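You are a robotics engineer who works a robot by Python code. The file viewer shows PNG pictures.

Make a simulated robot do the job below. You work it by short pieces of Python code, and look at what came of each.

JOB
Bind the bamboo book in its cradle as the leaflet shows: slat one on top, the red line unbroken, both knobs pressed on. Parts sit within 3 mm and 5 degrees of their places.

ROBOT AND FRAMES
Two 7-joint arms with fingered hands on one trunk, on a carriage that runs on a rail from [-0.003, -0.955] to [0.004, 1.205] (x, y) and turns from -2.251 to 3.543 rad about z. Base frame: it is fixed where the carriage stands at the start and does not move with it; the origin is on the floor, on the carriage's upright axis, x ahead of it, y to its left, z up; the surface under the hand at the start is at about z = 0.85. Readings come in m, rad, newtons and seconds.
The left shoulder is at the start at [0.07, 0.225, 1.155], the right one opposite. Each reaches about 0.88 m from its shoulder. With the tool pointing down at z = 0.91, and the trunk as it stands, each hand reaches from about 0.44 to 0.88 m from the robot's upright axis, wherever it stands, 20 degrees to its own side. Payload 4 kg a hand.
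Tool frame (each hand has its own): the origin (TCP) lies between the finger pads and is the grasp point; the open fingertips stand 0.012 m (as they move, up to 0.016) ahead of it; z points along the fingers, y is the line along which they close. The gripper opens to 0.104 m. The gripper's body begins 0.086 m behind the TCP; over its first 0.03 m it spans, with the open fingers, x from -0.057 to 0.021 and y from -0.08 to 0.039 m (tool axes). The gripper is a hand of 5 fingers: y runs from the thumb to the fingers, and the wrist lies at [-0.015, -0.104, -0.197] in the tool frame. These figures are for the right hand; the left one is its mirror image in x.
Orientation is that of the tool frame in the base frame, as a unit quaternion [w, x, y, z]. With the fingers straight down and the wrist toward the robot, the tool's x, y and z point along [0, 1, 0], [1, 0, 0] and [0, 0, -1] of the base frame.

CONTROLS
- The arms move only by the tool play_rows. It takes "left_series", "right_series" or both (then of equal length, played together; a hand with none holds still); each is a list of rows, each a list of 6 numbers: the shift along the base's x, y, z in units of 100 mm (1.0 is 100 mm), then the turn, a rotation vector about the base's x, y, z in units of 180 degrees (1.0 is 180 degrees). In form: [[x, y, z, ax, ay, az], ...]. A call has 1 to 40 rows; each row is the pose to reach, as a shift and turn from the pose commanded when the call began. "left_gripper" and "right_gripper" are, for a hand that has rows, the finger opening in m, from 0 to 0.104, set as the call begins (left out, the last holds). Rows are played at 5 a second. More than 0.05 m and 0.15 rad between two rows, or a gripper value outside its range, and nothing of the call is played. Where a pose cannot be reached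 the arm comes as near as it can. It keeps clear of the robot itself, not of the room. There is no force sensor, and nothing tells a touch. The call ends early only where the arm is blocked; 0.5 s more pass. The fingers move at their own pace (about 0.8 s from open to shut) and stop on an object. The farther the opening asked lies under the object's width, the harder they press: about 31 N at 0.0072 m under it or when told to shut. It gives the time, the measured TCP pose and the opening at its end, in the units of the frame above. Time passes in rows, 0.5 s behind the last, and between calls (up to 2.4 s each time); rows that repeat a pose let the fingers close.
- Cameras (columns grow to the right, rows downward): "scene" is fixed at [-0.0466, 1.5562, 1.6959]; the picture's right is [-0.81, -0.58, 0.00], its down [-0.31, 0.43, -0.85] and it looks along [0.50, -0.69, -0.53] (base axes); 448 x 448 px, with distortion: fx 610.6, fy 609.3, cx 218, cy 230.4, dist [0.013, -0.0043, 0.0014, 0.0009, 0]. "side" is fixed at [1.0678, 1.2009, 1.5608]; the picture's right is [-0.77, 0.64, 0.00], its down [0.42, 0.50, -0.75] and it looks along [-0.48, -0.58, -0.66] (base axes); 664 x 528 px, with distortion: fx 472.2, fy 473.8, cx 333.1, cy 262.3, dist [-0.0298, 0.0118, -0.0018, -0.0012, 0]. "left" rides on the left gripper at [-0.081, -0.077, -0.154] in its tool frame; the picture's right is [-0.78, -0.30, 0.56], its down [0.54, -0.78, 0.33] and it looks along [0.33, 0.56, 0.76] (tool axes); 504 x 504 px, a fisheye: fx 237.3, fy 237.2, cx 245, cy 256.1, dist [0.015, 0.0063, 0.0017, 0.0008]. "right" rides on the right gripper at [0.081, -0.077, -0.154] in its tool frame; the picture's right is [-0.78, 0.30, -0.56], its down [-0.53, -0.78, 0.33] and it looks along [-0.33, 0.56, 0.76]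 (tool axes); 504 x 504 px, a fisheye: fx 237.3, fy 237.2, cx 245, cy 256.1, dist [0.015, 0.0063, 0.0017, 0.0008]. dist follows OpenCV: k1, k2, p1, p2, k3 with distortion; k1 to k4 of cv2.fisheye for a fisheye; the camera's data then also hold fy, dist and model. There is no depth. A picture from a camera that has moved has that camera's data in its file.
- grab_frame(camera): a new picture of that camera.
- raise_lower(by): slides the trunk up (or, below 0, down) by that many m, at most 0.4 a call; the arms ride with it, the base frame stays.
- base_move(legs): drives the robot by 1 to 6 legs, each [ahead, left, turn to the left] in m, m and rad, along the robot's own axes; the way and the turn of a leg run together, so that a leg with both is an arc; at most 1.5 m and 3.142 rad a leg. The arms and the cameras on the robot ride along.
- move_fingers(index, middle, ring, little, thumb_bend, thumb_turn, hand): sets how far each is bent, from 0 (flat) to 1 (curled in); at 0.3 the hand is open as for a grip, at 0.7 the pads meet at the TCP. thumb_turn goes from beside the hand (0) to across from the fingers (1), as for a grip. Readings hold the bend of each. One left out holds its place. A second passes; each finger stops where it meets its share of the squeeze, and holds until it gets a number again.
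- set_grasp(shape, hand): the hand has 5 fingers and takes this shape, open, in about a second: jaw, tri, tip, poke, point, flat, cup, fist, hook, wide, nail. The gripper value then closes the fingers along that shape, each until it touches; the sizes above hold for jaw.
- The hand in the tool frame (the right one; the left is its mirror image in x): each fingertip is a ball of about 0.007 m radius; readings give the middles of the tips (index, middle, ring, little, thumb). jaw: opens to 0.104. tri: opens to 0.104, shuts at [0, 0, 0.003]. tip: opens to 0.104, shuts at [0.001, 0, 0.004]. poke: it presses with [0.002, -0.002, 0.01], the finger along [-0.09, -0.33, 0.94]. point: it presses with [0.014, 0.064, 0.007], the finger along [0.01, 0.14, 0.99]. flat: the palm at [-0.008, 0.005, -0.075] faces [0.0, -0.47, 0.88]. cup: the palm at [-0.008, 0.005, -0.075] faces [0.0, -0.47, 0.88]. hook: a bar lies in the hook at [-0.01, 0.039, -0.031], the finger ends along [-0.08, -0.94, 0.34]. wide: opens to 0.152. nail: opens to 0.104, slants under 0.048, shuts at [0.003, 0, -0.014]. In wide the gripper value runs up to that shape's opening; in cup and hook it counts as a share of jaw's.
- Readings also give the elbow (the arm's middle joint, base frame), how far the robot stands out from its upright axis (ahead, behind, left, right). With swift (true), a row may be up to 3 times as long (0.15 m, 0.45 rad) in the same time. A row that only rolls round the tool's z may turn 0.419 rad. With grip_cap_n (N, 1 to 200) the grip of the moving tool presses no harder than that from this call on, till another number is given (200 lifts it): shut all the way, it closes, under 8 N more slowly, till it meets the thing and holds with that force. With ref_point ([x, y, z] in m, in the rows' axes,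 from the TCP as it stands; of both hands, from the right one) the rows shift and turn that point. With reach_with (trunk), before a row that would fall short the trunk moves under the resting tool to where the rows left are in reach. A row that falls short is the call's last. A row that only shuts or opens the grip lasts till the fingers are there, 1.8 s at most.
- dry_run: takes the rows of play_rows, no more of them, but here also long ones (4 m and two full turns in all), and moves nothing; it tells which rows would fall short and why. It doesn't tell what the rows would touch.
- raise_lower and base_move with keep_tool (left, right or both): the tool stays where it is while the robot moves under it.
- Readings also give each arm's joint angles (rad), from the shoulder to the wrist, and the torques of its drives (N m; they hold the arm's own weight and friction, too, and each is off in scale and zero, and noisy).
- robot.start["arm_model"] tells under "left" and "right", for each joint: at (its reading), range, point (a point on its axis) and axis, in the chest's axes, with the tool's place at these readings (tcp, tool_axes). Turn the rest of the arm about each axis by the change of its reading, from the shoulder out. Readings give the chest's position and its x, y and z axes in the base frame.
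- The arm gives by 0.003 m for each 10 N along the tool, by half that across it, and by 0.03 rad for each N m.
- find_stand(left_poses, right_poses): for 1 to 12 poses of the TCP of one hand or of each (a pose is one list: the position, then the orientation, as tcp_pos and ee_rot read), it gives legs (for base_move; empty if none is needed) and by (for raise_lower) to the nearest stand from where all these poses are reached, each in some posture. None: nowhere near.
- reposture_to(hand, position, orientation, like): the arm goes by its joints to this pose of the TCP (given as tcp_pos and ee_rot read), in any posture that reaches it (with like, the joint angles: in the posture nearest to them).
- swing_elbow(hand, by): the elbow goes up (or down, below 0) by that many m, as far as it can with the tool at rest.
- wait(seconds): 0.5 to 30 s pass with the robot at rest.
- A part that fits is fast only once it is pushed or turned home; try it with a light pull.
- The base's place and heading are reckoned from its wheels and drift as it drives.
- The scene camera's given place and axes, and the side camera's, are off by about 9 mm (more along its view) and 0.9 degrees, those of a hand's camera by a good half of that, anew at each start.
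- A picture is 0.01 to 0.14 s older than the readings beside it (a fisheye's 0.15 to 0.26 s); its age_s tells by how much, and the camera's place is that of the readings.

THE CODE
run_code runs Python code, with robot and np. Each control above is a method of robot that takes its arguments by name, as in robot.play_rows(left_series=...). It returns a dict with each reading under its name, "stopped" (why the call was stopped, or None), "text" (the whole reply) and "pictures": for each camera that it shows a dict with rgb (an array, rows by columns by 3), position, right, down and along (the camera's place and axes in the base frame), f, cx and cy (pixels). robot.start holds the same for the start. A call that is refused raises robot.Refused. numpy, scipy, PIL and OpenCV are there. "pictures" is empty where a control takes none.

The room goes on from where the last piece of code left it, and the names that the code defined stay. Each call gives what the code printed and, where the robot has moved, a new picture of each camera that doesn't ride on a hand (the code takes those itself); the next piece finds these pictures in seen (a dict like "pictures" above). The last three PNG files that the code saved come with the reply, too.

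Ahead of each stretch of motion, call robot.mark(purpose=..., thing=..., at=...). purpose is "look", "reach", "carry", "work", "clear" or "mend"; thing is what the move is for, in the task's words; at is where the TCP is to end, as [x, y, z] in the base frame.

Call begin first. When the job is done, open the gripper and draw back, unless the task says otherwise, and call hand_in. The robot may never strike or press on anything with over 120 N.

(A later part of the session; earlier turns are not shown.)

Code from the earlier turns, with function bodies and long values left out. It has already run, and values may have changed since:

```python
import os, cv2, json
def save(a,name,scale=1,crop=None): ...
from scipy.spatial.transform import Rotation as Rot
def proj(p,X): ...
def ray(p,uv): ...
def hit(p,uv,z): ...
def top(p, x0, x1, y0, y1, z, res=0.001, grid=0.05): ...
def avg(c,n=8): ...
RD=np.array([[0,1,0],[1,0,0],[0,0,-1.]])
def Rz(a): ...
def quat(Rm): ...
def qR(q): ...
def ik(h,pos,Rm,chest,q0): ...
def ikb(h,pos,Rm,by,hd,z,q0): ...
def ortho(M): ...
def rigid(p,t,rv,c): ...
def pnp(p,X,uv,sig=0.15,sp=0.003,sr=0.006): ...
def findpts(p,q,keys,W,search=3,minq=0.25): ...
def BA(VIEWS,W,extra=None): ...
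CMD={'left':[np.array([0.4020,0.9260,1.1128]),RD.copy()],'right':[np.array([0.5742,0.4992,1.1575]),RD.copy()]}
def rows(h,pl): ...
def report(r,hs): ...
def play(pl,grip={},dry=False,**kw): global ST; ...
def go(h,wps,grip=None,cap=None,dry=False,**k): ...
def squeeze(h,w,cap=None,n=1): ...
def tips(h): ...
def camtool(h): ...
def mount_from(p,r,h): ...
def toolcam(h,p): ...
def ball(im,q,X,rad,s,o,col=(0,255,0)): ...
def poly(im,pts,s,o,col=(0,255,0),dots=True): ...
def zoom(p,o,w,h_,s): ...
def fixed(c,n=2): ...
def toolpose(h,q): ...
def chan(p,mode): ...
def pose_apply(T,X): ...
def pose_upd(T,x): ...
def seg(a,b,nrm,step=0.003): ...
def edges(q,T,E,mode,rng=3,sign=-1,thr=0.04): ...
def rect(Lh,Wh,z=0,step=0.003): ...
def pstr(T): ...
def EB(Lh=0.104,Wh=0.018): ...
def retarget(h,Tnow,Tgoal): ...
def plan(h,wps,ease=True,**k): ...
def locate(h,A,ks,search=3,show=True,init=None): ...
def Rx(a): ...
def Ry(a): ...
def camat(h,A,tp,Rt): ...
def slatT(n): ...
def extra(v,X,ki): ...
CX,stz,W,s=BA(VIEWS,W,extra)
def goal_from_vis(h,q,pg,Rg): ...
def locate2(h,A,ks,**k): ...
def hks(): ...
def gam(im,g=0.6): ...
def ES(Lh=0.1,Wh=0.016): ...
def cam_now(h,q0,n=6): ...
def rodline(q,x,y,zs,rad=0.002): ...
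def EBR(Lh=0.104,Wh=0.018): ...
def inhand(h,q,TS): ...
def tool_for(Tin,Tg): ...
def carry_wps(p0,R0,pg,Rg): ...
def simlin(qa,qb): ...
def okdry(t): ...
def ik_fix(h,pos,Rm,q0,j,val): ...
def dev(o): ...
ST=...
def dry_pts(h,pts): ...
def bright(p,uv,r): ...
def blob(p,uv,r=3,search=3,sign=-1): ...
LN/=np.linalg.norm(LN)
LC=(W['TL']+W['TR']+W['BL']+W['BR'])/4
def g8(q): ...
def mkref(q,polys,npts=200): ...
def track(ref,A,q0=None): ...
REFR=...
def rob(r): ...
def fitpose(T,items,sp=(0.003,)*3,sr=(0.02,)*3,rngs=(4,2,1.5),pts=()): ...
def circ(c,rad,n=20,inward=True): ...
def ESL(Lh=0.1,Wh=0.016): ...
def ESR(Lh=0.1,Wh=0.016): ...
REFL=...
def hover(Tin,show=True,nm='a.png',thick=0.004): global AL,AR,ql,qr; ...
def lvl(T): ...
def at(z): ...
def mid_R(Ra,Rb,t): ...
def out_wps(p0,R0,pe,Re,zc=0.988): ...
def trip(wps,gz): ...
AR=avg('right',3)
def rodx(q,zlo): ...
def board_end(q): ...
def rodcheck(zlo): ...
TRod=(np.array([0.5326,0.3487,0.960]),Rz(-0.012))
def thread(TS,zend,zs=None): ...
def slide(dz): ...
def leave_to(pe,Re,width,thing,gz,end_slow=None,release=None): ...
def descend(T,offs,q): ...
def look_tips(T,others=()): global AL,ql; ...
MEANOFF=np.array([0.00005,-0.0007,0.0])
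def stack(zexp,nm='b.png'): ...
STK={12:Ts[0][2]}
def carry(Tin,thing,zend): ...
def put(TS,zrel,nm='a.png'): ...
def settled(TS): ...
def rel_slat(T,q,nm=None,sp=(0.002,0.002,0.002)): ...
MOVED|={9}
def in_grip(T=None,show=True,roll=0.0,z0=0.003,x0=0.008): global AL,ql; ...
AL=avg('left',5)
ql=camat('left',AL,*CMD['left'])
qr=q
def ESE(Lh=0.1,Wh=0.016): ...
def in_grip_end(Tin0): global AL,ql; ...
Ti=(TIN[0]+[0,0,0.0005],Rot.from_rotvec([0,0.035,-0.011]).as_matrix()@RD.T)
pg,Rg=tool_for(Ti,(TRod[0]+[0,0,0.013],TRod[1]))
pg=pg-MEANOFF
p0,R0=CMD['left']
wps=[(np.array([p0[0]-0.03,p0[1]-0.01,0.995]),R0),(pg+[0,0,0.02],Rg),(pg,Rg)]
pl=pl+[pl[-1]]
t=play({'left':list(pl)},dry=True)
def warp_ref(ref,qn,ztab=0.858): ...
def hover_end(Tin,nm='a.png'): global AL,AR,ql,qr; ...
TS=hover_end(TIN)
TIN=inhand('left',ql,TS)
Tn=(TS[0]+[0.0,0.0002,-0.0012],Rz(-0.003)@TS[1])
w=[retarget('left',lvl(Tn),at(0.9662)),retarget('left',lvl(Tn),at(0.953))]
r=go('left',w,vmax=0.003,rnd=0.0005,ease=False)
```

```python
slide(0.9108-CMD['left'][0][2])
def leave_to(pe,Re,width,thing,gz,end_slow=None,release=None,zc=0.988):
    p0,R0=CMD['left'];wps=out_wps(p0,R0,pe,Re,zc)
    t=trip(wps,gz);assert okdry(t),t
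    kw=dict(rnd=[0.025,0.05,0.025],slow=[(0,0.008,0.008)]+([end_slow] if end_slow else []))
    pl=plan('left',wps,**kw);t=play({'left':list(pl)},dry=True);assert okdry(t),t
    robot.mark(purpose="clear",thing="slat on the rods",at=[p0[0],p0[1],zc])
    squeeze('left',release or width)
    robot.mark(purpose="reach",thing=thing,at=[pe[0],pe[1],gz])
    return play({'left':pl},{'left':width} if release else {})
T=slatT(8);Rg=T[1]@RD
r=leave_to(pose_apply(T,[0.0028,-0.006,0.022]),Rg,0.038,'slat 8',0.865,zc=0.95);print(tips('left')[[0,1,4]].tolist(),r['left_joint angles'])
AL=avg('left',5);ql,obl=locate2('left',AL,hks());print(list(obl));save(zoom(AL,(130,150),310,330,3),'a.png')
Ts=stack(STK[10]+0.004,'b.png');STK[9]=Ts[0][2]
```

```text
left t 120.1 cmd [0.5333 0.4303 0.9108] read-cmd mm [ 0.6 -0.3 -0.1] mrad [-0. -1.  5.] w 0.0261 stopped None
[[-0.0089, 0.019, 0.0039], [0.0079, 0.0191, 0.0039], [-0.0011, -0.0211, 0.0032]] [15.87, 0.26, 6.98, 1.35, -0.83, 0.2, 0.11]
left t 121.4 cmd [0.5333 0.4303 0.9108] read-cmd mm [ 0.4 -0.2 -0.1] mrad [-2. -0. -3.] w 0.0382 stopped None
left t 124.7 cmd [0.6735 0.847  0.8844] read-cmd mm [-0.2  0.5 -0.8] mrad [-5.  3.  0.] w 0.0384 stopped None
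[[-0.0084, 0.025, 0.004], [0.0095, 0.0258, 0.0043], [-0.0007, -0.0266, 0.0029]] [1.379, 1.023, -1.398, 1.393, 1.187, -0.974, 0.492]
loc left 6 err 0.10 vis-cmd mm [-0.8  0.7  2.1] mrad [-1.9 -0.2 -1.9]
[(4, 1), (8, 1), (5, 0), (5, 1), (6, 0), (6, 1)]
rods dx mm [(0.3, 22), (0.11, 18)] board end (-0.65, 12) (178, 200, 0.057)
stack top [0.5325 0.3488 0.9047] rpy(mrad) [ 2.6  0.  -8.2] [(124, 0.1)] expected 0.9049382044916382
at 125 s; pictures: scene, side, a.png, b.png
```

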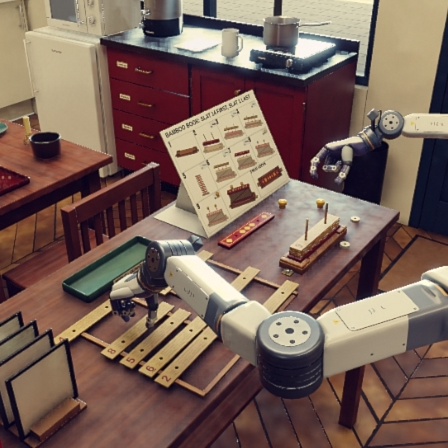

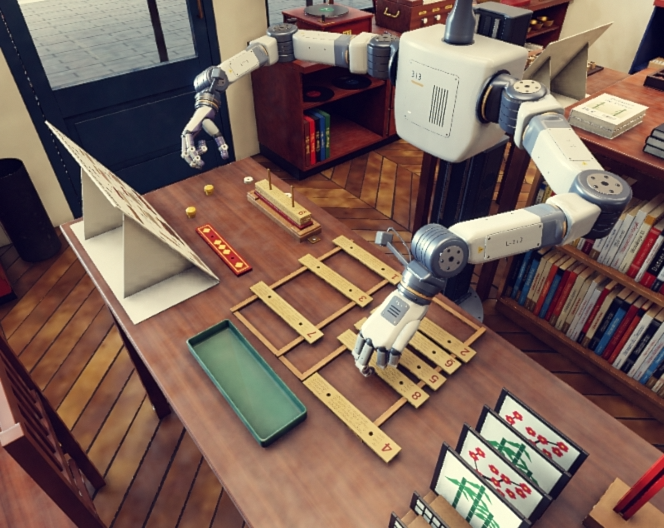

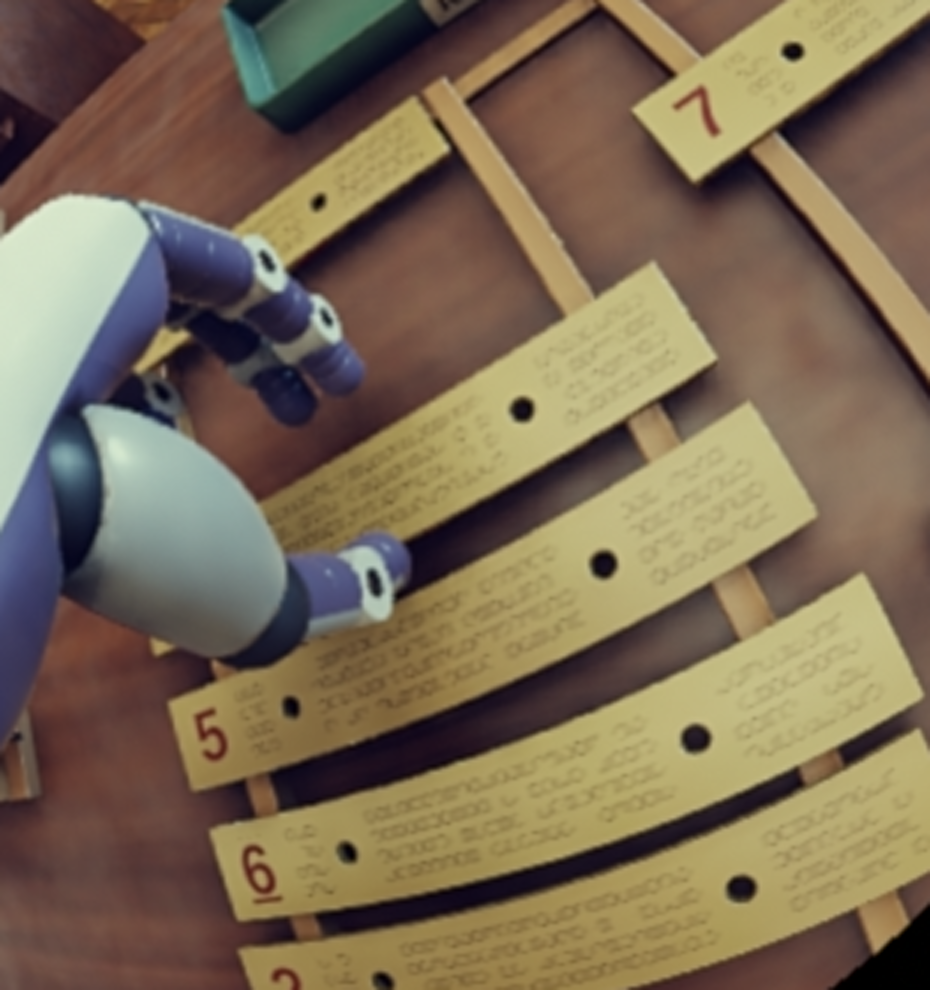

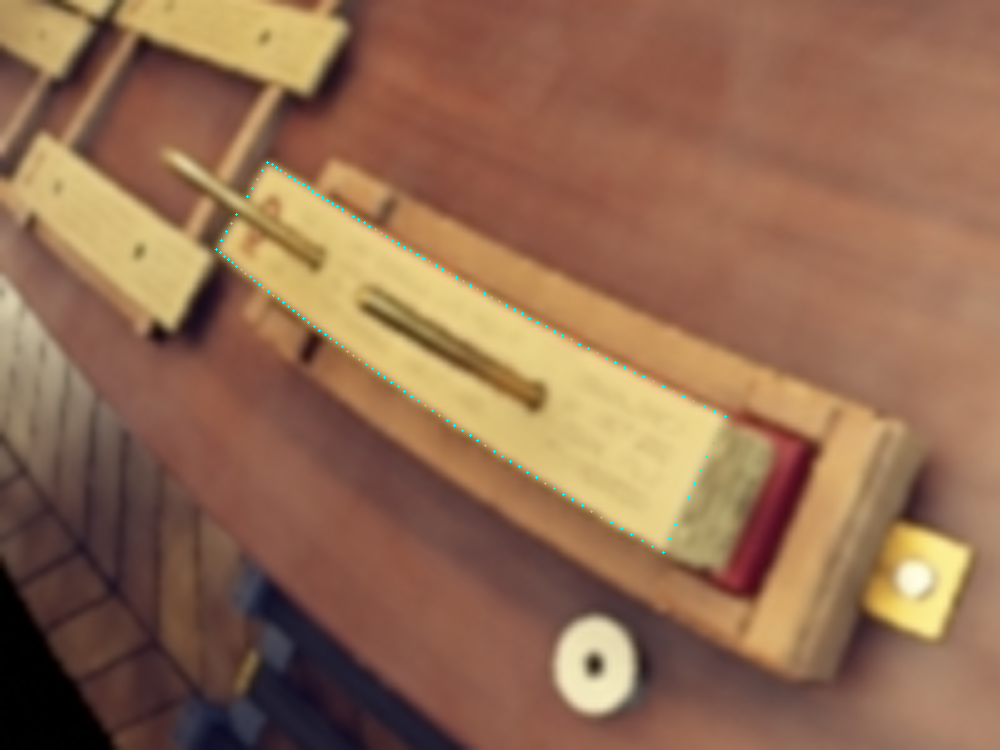

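```python
TRod=(np.array([0.5324,0.3487,0.960]),Rz(-0.0075))
def goal_from_vis(h,q,pg,Rg):
    a,b=toolpose(h,q);e=a-CMD[h][0];e[2]=0.0004;return pg-e,Rg@b.T@CMD[h][1]
r=descend(T,[(0.003,0.016),(0.003,0.0105),(0.003,0.0068),(0.0055,0.0057),(0.006,0.0025)],ql);print(tips('left')[[0,1,4]].tolist(),r['left_joint torques'])
MOVED|={8}
def grip_and_carry(n,zend):
    global TIN,TS
    assert abs(ST['left_tcp_pos'][2]-CMD['left'][0][2])<0.0045
    r=squeeze('left',0.0,cap=10);print(tips('left')[[0,1,4]].tolist())
    TIN=in_grip();os.replace('a.png','b.png')
    assert 0.025<r['left_gripper_width']<0.032 and TIN[0][2]<0.0046,'grip'
    carry(TIN,'slat %d onto the rods'%n,zend)
    TS=hover(TIN);print(board_end(ql),(inhand('left',ql,TS)[0]*1000).round(1))
grip_and_carry(8,0.915)
```

```text
left t 126.1 cmd [0.6776 0.8444 0.8645] read-cmd mm [-0.1  0.   0. ] mrad [-7. -0. -1.] w 0.0384 stopped None
[[-0.0084, 0.025, 0.004], [0.0095, 0.0258, 0.0043], [0.0002, -0.0267, 0.0032]] [15.51, 1.71, 7.21, 1.17, -0.31, 0.83, 0.05]
left t 127.0 cmd [0.6776 0.8444 0.8645] read-cmd mm [-0.1  0.   0.3] mrad [-7. -0. -1.] w 0.0288 stopped None
[[-0.008, 0.0214, 0.004], [0.009, 0.0205, 0.0039], [0.0, -0.0228, 0.0028]]
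in hand [ 9.9 -1.4  2. ] [-7.3 -0.  -1.3] [(62, 0.09), (20, 0.12)]
left t 131.2 cmd [0.5337 0.3395 0.9725] read-cmd mm [ 0.2 -1.   0.2] mrad [-3. -3. -1.] w 0.0279 stopped None
[[-0.0091, 0.0204, 0.0035], [0.0081, 0.0203, 0.0037], [-0.0008, -0.0221, 0.0036]] [1.637, 0.061, -1.491, 1.635, 0.991, -1.632, 1.524]
track (191, 200, 0.035) (178, 200, 0.06) vis-cmd [ 0.  -1.7  0.3] [-1.4 -1.   1. ]
slat [0.5337 0.3471 0.9707] rpy(mrad) [-32.    1.8  16.4] [(61, 0.06), (20, 0.32), (14, 0.21)] hole res [[0.21, 0.37], [-0.07, -0.01]]
hole-rod mm R,L [[2.5, -1.6, 10.3], [0.1, -1.7, 7.1]]
[(-0.59, 12), (0.47, 21)] [ 9.4 -0.   2.1]
at 131 s; pictures: scene, side, b.png, a.png
```

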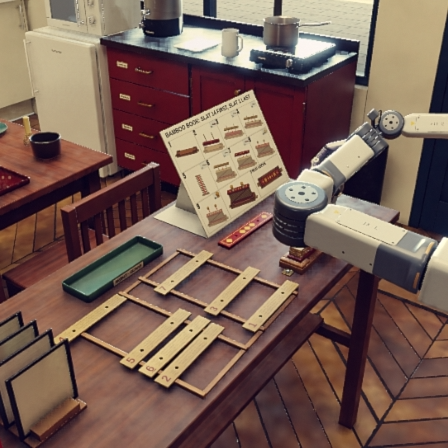

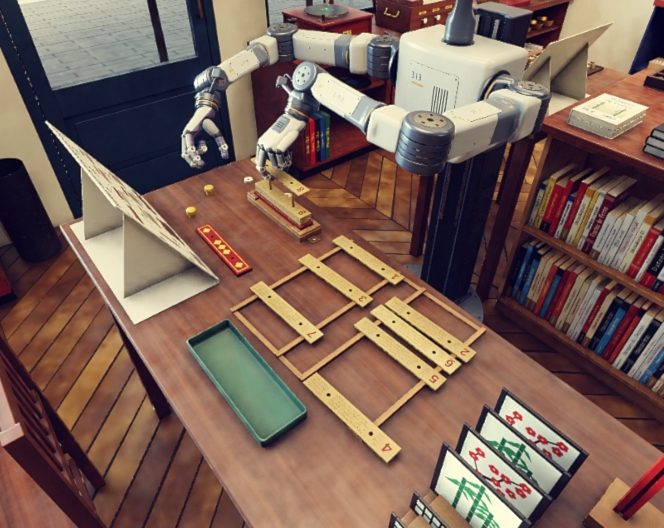

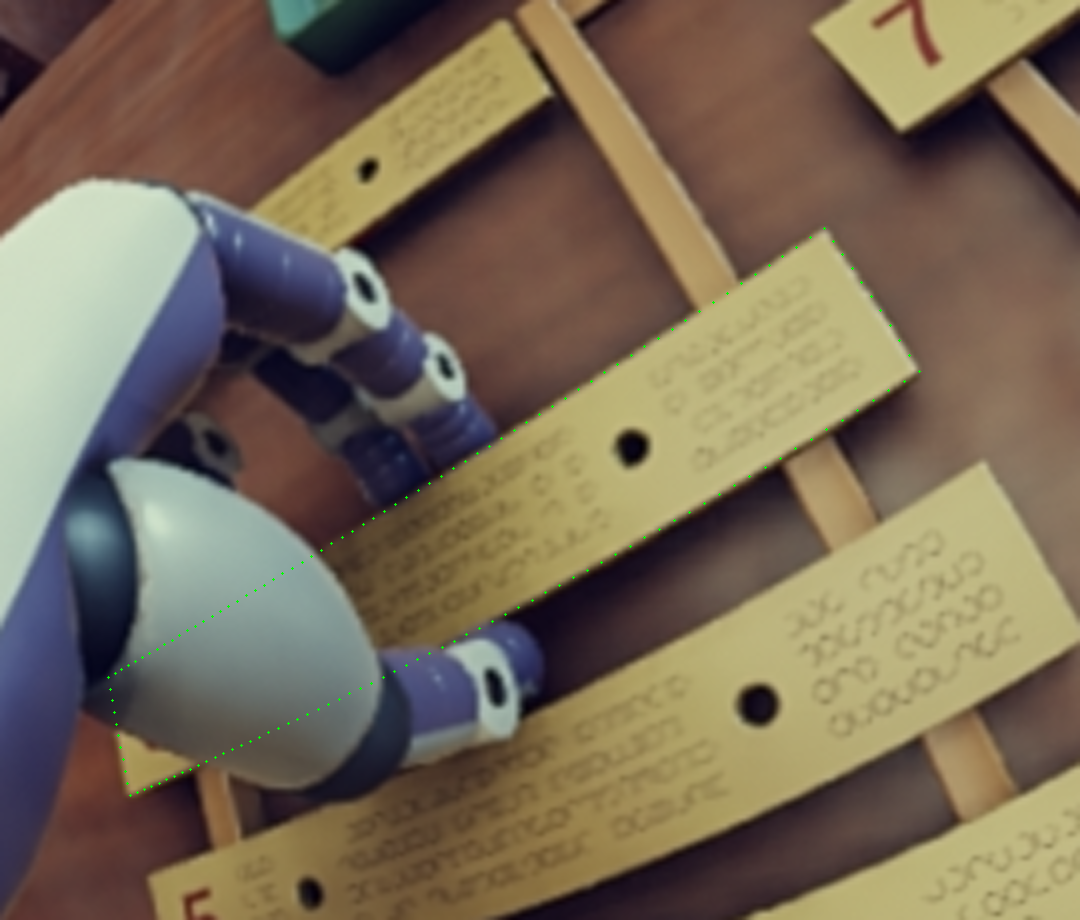

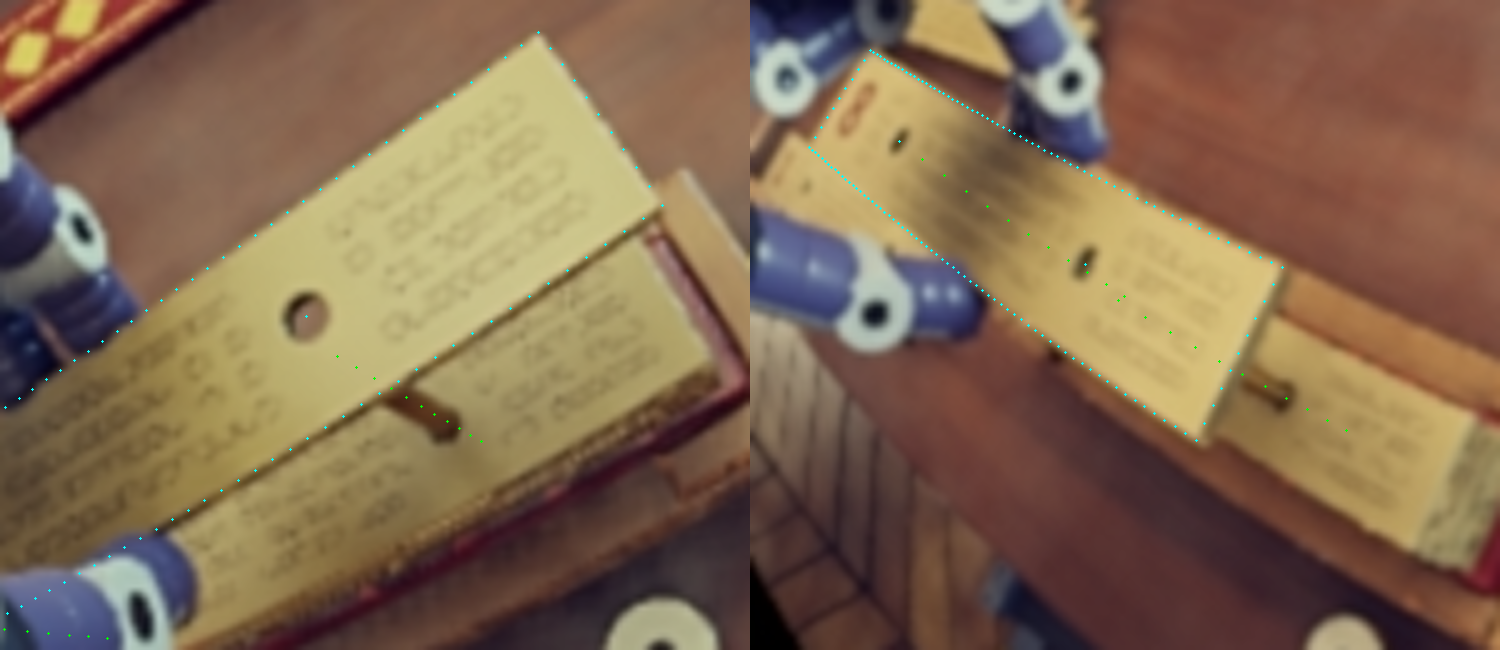

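```python
def refind(ns):
    D1=fixed('side',3)
    for n in ns:
        out=[]
        for k in (0,1):
            c,ql_=blob(D1,proj(D1,W[(n,k)]),r=3.2,search=4);X=hit(D1,c,W[(n,k)][2])[0];out.append((X,ql_))
        d=np.linalg.norm(out[0][0]-out[1][0]);print(n,[((X-W[(n,k)])*1000).round(1)[:2].tolist() for k,(X,_) in enumerate(out)],'dist %.4f'%d,[round(o[1],2) for o in out])
        if abs(d-0.1)<0.001 and min(o[1] for o in out)>0.4:
            for k in (0,1):
                if np.linalg.norm(out[k][0]-W[(n,k)])>0.0005: W[(n,k)]=out[k][0]
            MOVED.discard(n)
refind([7,6,5,4,3,2,1])
MEANOFF=np.array([0.00005,-0.0011,0.0])
put(TS,STK[9]+0.004+0.003);os.replace('a.png','c.png')
def pick_free(n,width=0.046,h=0.0026,off=-0.007):
    T=slatT(n);Rg=T[1]@RD;pe=pose_apply(T,[0,off,h])+[0.0005,-0.0003,-0.0003]
    r=leave_to(pe,Rg,width,'slat %d'%n,pe[2],end_slow=(-0.014,None,0.008));print(tips('left')[[0,1,4]].tolist(),r['left_joint angles'])
    MOVED.add(n)
pick_free(7)
Ts=stack(STK[9]+0.004,'d.png');STK[8]=Ts[0][2]
grip_and_carry(7,0.919)
```

```text
7 [[-1.5, -0.5], [-2.3, -0.6]] dist 0.1001 [np.float64(0.79), np.float64(0.74)]
6 [[0.8, 0.2], [0.8, -0.2]] dist 0.1004 [np.float64(0.87), np.float64(0.74)]
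5 [[0.6, -0.0], [0.4, -0.1]] dist 0.1000 [np.float64(0.87), np.float64(0.82)]
4 [[0.7, -0.3], [0.7, -0.2]] dist 0.1001 [np.float64(0.87), np.float64(0.93)]
3 [[3.0, 0.1], [-20.8, -7.3]] dist 0.1088 [np.float64(0.79), np.float64(0.76)]
2 [[7.7, 1.0], [-17.0, -15.2]] dist 0.1175 [np.float64(0.78), np.float64(0.61)]
1 [[-2.5, -0.3], [21.8, -1.1]] dist 0.1048 [np.float64(0.69), np.float64(0.82)]
left t 133.1 cmd [0.5321 0.3405 0.9538] read-cmd mm [ 0.5 -1.2  0.1] mrad [-5.  3. -1.] w 0.0275 stopped None
track (175, 200, 0.1) (172, 200, 0.058) vis-cmd [ 0.2 -1.1  1.6] [-3.1  4.1  2.7]
slat [0.5314 0.3488 0.9558] rpy(mrad) [16.5 43.4 -5.3] [(62, 0.12), (17, 0.37)] hole res [[0.03, -0.25], [-0.03, 0.12]]
hole-rod mm R,L [[-1.0, 0.1, -7.1], [-1.2, 0.1, -5.4]]
change in hand [-0.1 -1.1 -2.2] [37. 19. -0.]
left t 134.3 cmd [0.5321 0.3405 0.9135] read-cmd mm [ 0.5 -0.  -0.9] mrad [-5.  3. -1.] w 0.0283 stopped None
[[-0.0091, 0.0204, 0.0035], [0.0088, 0.0194, 0.0039], [-0.0008, -0.0221, 0.0036]] [16.13, -0.73, 6.94, 0.43, -0.75, 0.13, 0.11]
left t 135.7 cmd [0.5321 0.3405 0.9135] read-cmd mm [ 0.5 -0.1 -0.7] mrad [-5.  3. -1.] w 0.0462 stopped None
left t 139.3 cmd [0.727  0.6256 0.8647] read-cmd mm [ 0.6 -0.4 -0.9] mrad [-0. -3. -3.] w 0.0463 stopped None
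[[-0.0097, 0.0306, 0.0044], [0.0083, 0.0305, 0.0045], [0.0002, -0.031, 0.0026]] [1.419, 0.545, -1.497, 1.272, 0.948, -1.086, 0.913]
rods dx mm [(0.1, 22), (-0.41, 17)] board end (-1.0, 12) (174, 200, 0.053)
stack top [0.5319 0.3487 0.909 ] rpy(mrad) [ 0.5  0.  -3.8] [(125, 0.1)] expected 0.9086959484815168
left t 140.6 cmd [0.727  0.6256 0.8647] read-cmd mm [ 0.4 -0.6 -0.7] mrad [-0. -3. -3.] w 0.0285 stopped None
[[-0.008, 0.0211, 0.0042], [0.0085, 0.0205, 0.0041], [0.0002, -0.0217, 0.0031]]
in hand [ 7.7 -1.3  1.5] [1.8 2.  3.2] [(62, 0.08), (20, 0.13)]
left t 143.9 cmd [0.5336 0.3421 0.972 ] read-cmd mm [-0.3  0.2 -0.4] mrad [-4.  3. -1.] w 0.0274 stopped None
[[-0.0089, 0.0198, 0.004], [0.0087, 0.0206, 0.004], [0.0002, -0.0217, 0.0031]] [1.625, 0.068, -1.489, 1.642, 0.984, -1.635, 1.527]
track (195, 200, 0.049) (174, 200, 0.061) vis-cmd [-0.2 -0.6  1.4] [-1.9  3.5  2.9]
slat [0.5338 0.3488 0.972 ] rpy(mrad) [-30.    5.6   9.4] [(62, 0.06), (20, 0.38), (14, 0.11)] hole res [[0.09, 0.77], [-0.05, 0.05]]
hole-rod mm R,L [[2.3, 0.1, 11.5], [0.6, 0.1, 8.5]]
[(-0.46, 11), (0.17, 20)] [7.4 0.4 1.4]
at 144 s; pictures: scene, side, d.png, b.png, a.png
```

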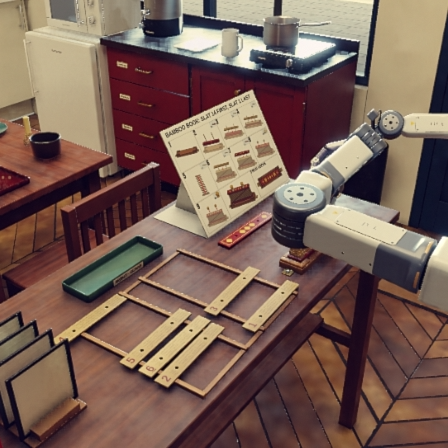

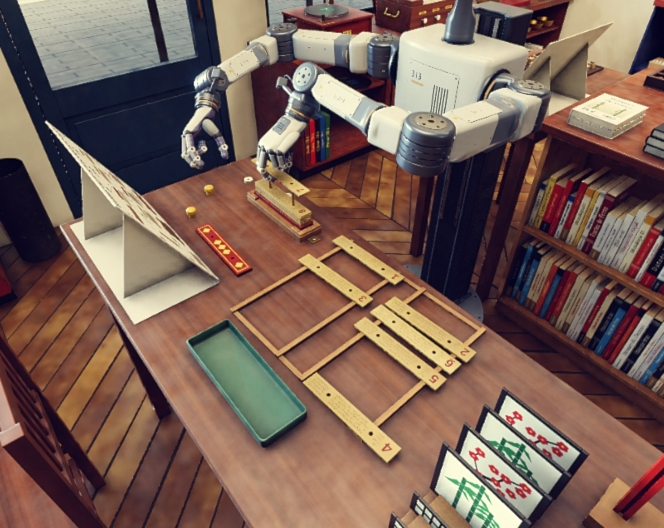

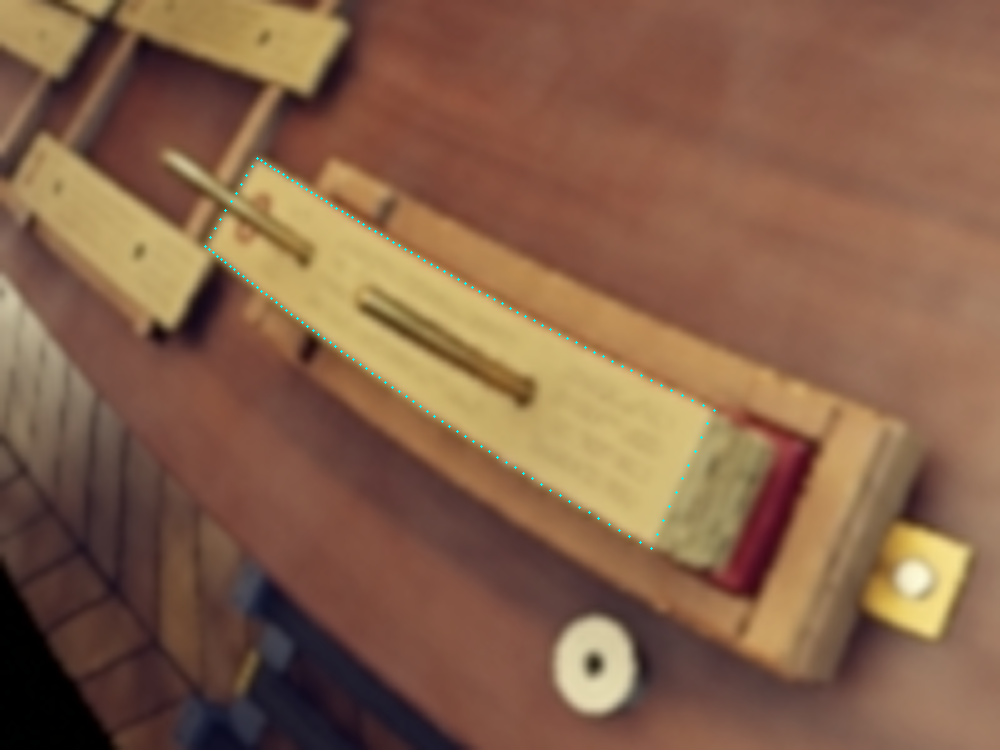

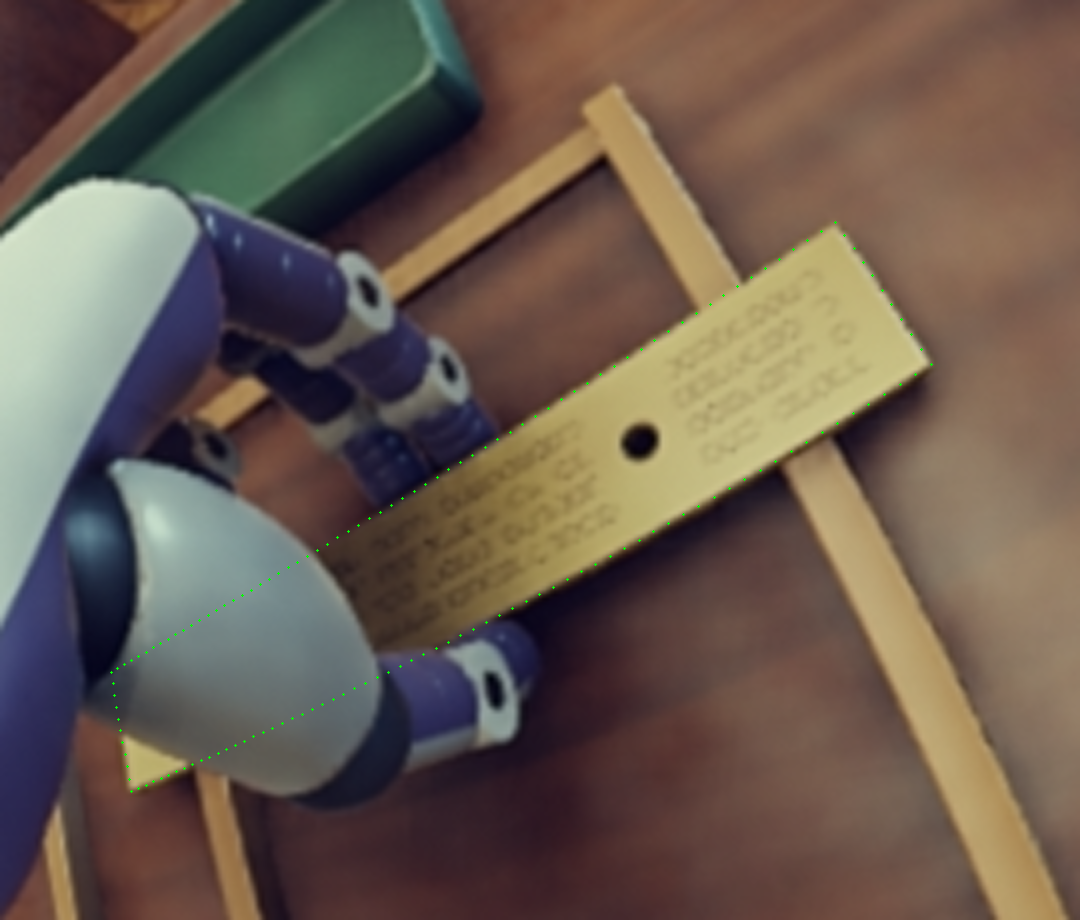

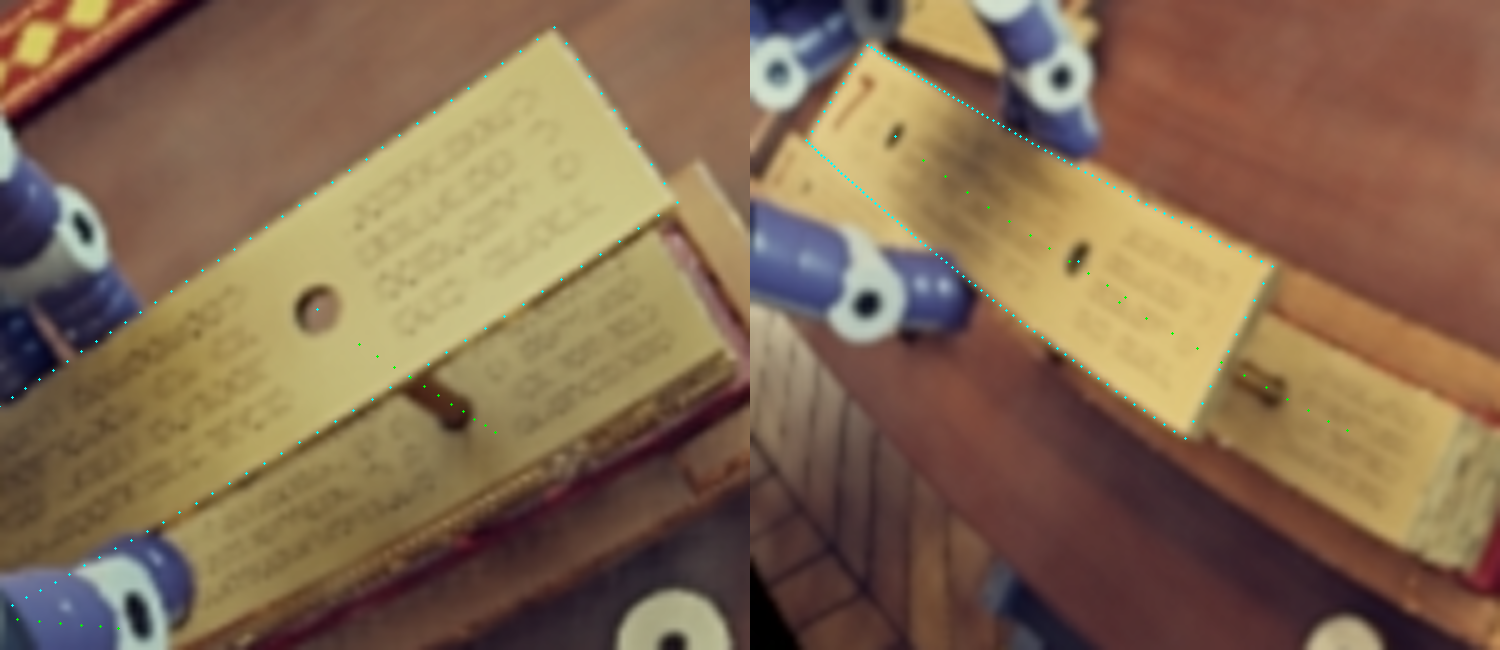

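```python
def stack(zexp,nm='b.png'):
    global TRod
    q,inf=track(REFR,avg('right',4));rx=rodx(q,zexp);be=board_end(q)[0]
    E=seg([-.016,-0.097,0],[-.016,0.097,0],[-1,0,0],0.004)+seg([.016,-0.097,0],[.016,0.097,0],[1,0,0],0.004)+seg([-.013,-.1,0],[.013,-.1,0],[0,-1,0],0.002)+seg([-.013,.1,0],[.013,.1,0],[0,1,0],0.002)
    Ts,info,M=fitpose(at(zexp),[(q,E,'slat',-1)],sp=(0.001,0.0005,0.004),sr=(0.01,0.003,0.01),rngs=(2.5,1.5))
    print('rods dx',rx,'board end',be,inf,'stack top',pstr(Ts),info,'expected %.4f'%zexp)
    if all(r[1]>=5 for r in rx):
        xR=0.5320+(rx[0][0]-0.35)/1000;xL=0.5332+(rx[1][0]-0.7)/1000
        TRod=(np.array([(xR+xL)/2,TRod[0][1],0.960]),Rz(-(xL-xR)/0.1));print('TRod',pstr(TRod))
    o=(0,270);im=zoom(q,o,200,150,5);poly(im,proj(q,pose_apply(Ts,rect(0.1,0.016))),5,o,(0,255,255));save(im,nm);return Ts
TRod=(np.array([0.5320,0.3487,0.960]),Rz(-0.0037))
put(TS,STK[8]+0.004+0.0042);os.replace('a.png','c.png')
T=slatT(6);Rg=T[1]@RD
r=leave_to(pose_apply(T,[0.0035,-0.008,0.022]),Rg,0.034,'slat 6',0.865,release=0.040);print(tips('left')[[0,1,4]].tolist(),r['left_joint angles'])
AL=avg('left',5);ql,obl=locate2('left',AL,hks());print(list(obl));save(top(ql,0.50,0.66,0.73,0.96,0.8624,0.0002,0.01),'a.png')
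Ts=stack(STK[8]+0.004,'b.png');STK[7]=Ts[0][2]
```

```text
left t 145.8 cmd [0.5315 0.3423 0.9532] read-cmd mm [-1.   0.4  0.2] mrad [ 1.  1. -0.] w 0.0274 stopped None
track (181, 200, 0.094) (172, 200, 0.058) vis-cmd [-0.4 -1.2 -0.2] [3.8 4.2 2.4]
slat [0.5309 0.3484 0.954 ] rpy(mrad) [27.7 29.4 -9.9] [(61, 0.18), (15, 0.47), (4, 1.17)] hole res [[0.05, 0.01], [-0.02, 0.1]]
hole-rod mm R,L [[-1.5, -0.2, -9.4], [-0.8, -0.3, -6.6]]
change in hand [-0.  -0.7 -2.1] [23. 23.  7.]
left t 146.8 cmd [0.5315 0.3423 0.9184] read-cmd mm [ 0.4  0.  -0.1] mrad [1. 1. 3.] w 0.0274 stopped None
[[-0.0089, 0.0198, 0.004], [0.0087, 0.0206, 0.004], [0.0002, -0.0217, 0.0031]] [16.53, 0.13, 7.03, 0.48, -0.79, 0.14, 0.03]
left t 148.2 cmd [0.5315 0.3423 0.9184] read-cmd mm [0.4 0.1 0.2] mrad [ 1.  1. -0.] w 0.0395 stopped None
left t 151.9 cmd [0.5813 0.8364 0.8844] read-cmd mm [0.5 0.5 0.1] mrad [-0. -6. -6.] w 0.0341 stopped None
[[-0.0088, 0.0239, 0.0039], [0.0095, 0.0239, 0.0042], [0.0001, -0.0246, 0.003]] [1.414, 1.269, -1.492, 1.803, 1.105, -0.983, 0.707]
loc left 3 err 0.43 vis-cmd mm [0.9 0.6 0.6] mrad [ 0.8 -4.4 -3. ]
[(4, 1), (5, 1), (6, 1)]
rods dx [(0.06, 22), (-0.42, 17)] board end (-0.73, 12) (179, 200, 0.058) stack top [0.532  0.3485 0.912 ] rpy(mrad) [-1.9 -0.1 -8.6] [(124, 0.07)] expected 0.9130
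TRod [0.5319 0.3487 0.96  ] rpy(mrad) [ 0.   0.  -3.7]
at 152 s; pictures: scene, side, c.png, a.png, b.png
```

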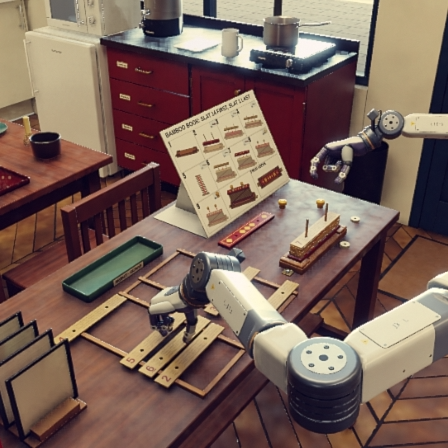

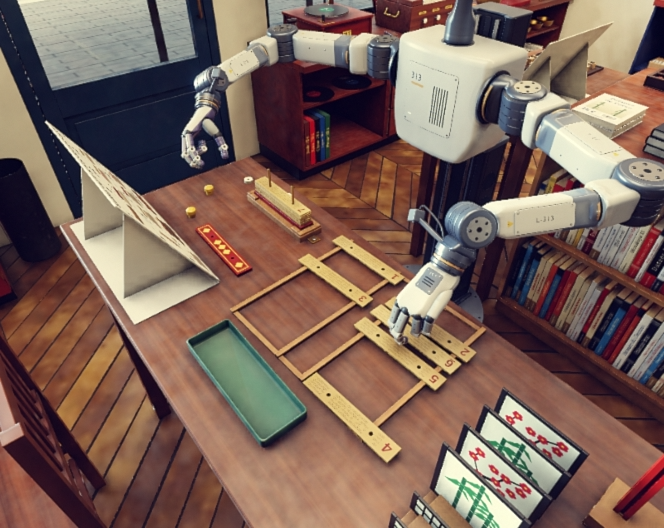

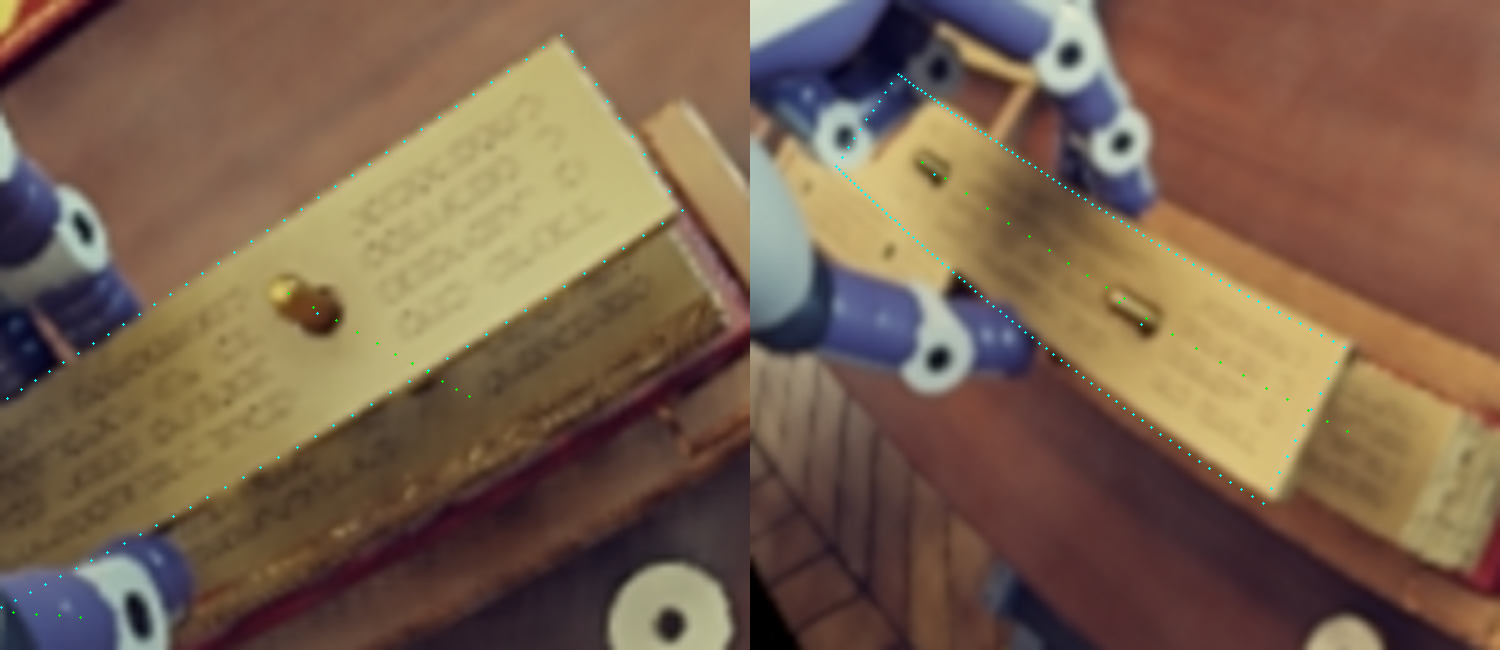

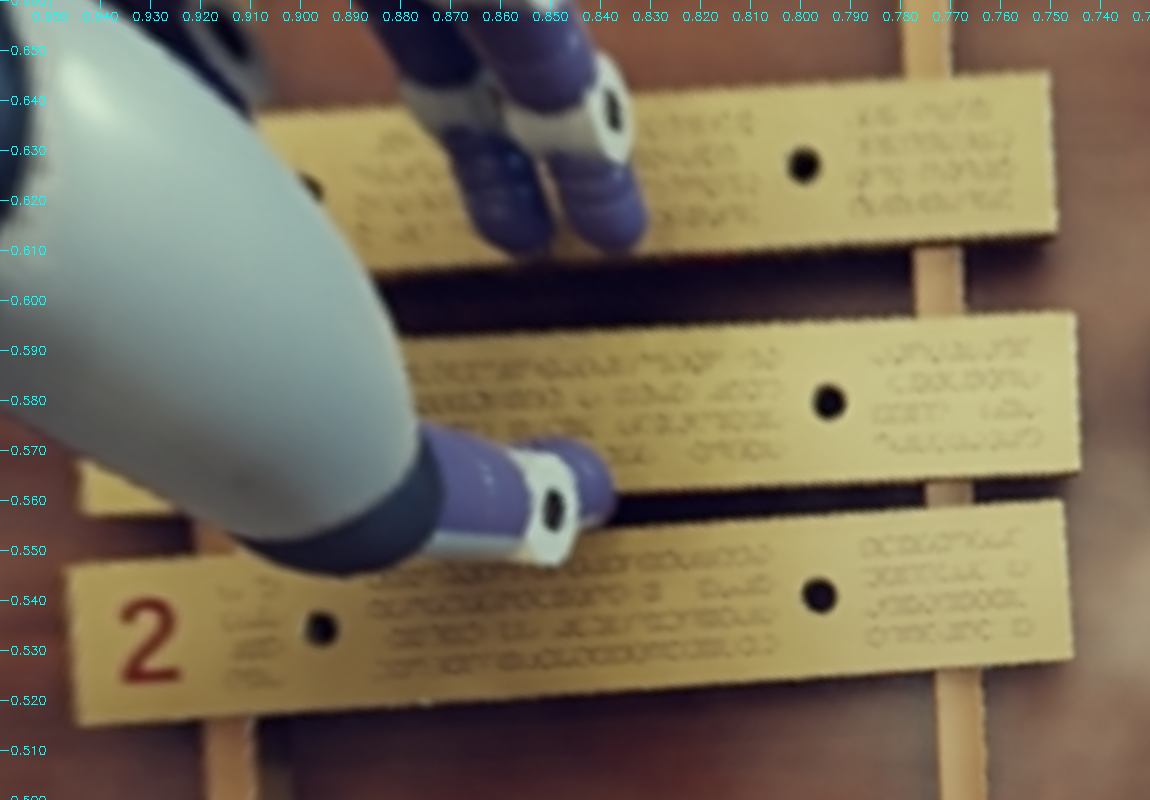

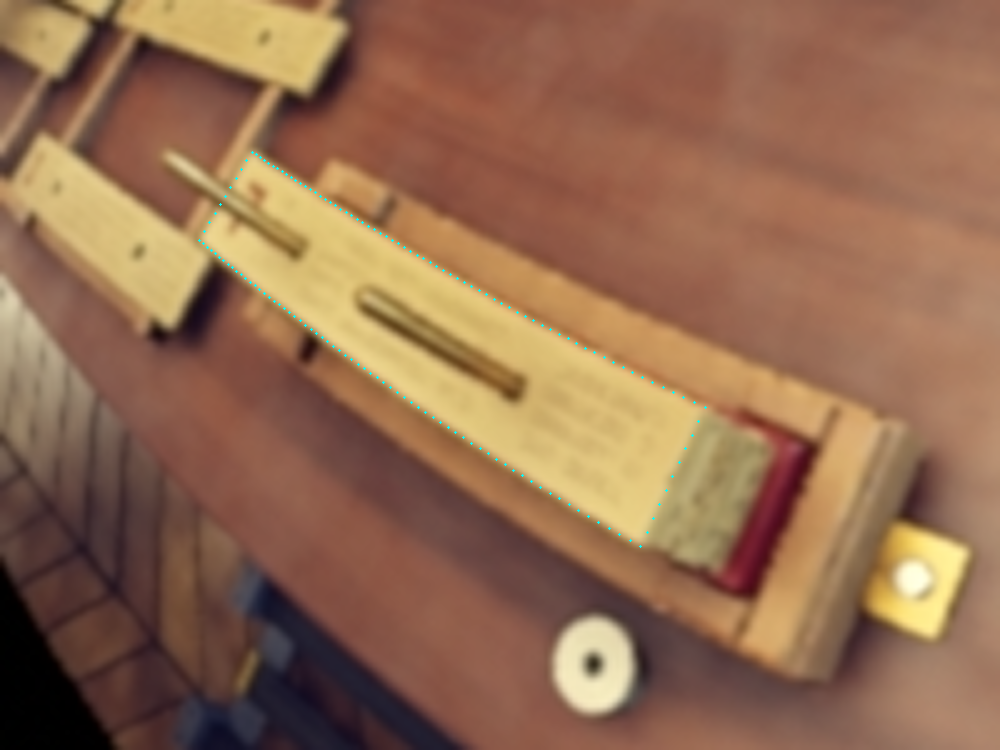

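```python
D1=fixed('side',4)
im=top(D1,0.45,0.85,0.70,1.02,0.8624,res=0.0004)
save(im,'b.png')
T=slatT(6);look_tips(T,others=(5,))
print(pstr(T), {n:pstr(slatT(n)) for n in (1,2,3,4,5)})
save(AL['rgb'],'c.png')
```

```text
loc left 3 err 0.43 vis-cmd mm [0.9 0.6 0.6] mrad [ 0.8 -4.3 -3.1]
tips in slat frame mm [[28.3, -16.3, 18.8], [28.4, 2.0, 18.5], [-20.2, -7.3, 19.5]]
[0.5775 0.8443 0.8624] rpy(mrad) [ 0.4  0.  42.9] {1: '[0.493  0.6199 0.8624] rpy(mrad) [-0.8 -0.  48.4]', 2: '[0.5294 0.845  0.8624] rpy(mrad) [ 0.6  0.  60.1]', 3: '[0.5872 0.6241 0.8624] rpy(mrad) [ 0.1  0.  59.9]', 4: '[0.7778 0.8891 0.8611] rpy(mrad) [36.5  1.  52.2]', 5: '[0.6239 0.8493 0.8624] rpy(mrad) [ 0.1  0.  52. ]'}
at 152 s; pictures: b.png, a.png, c.png
```

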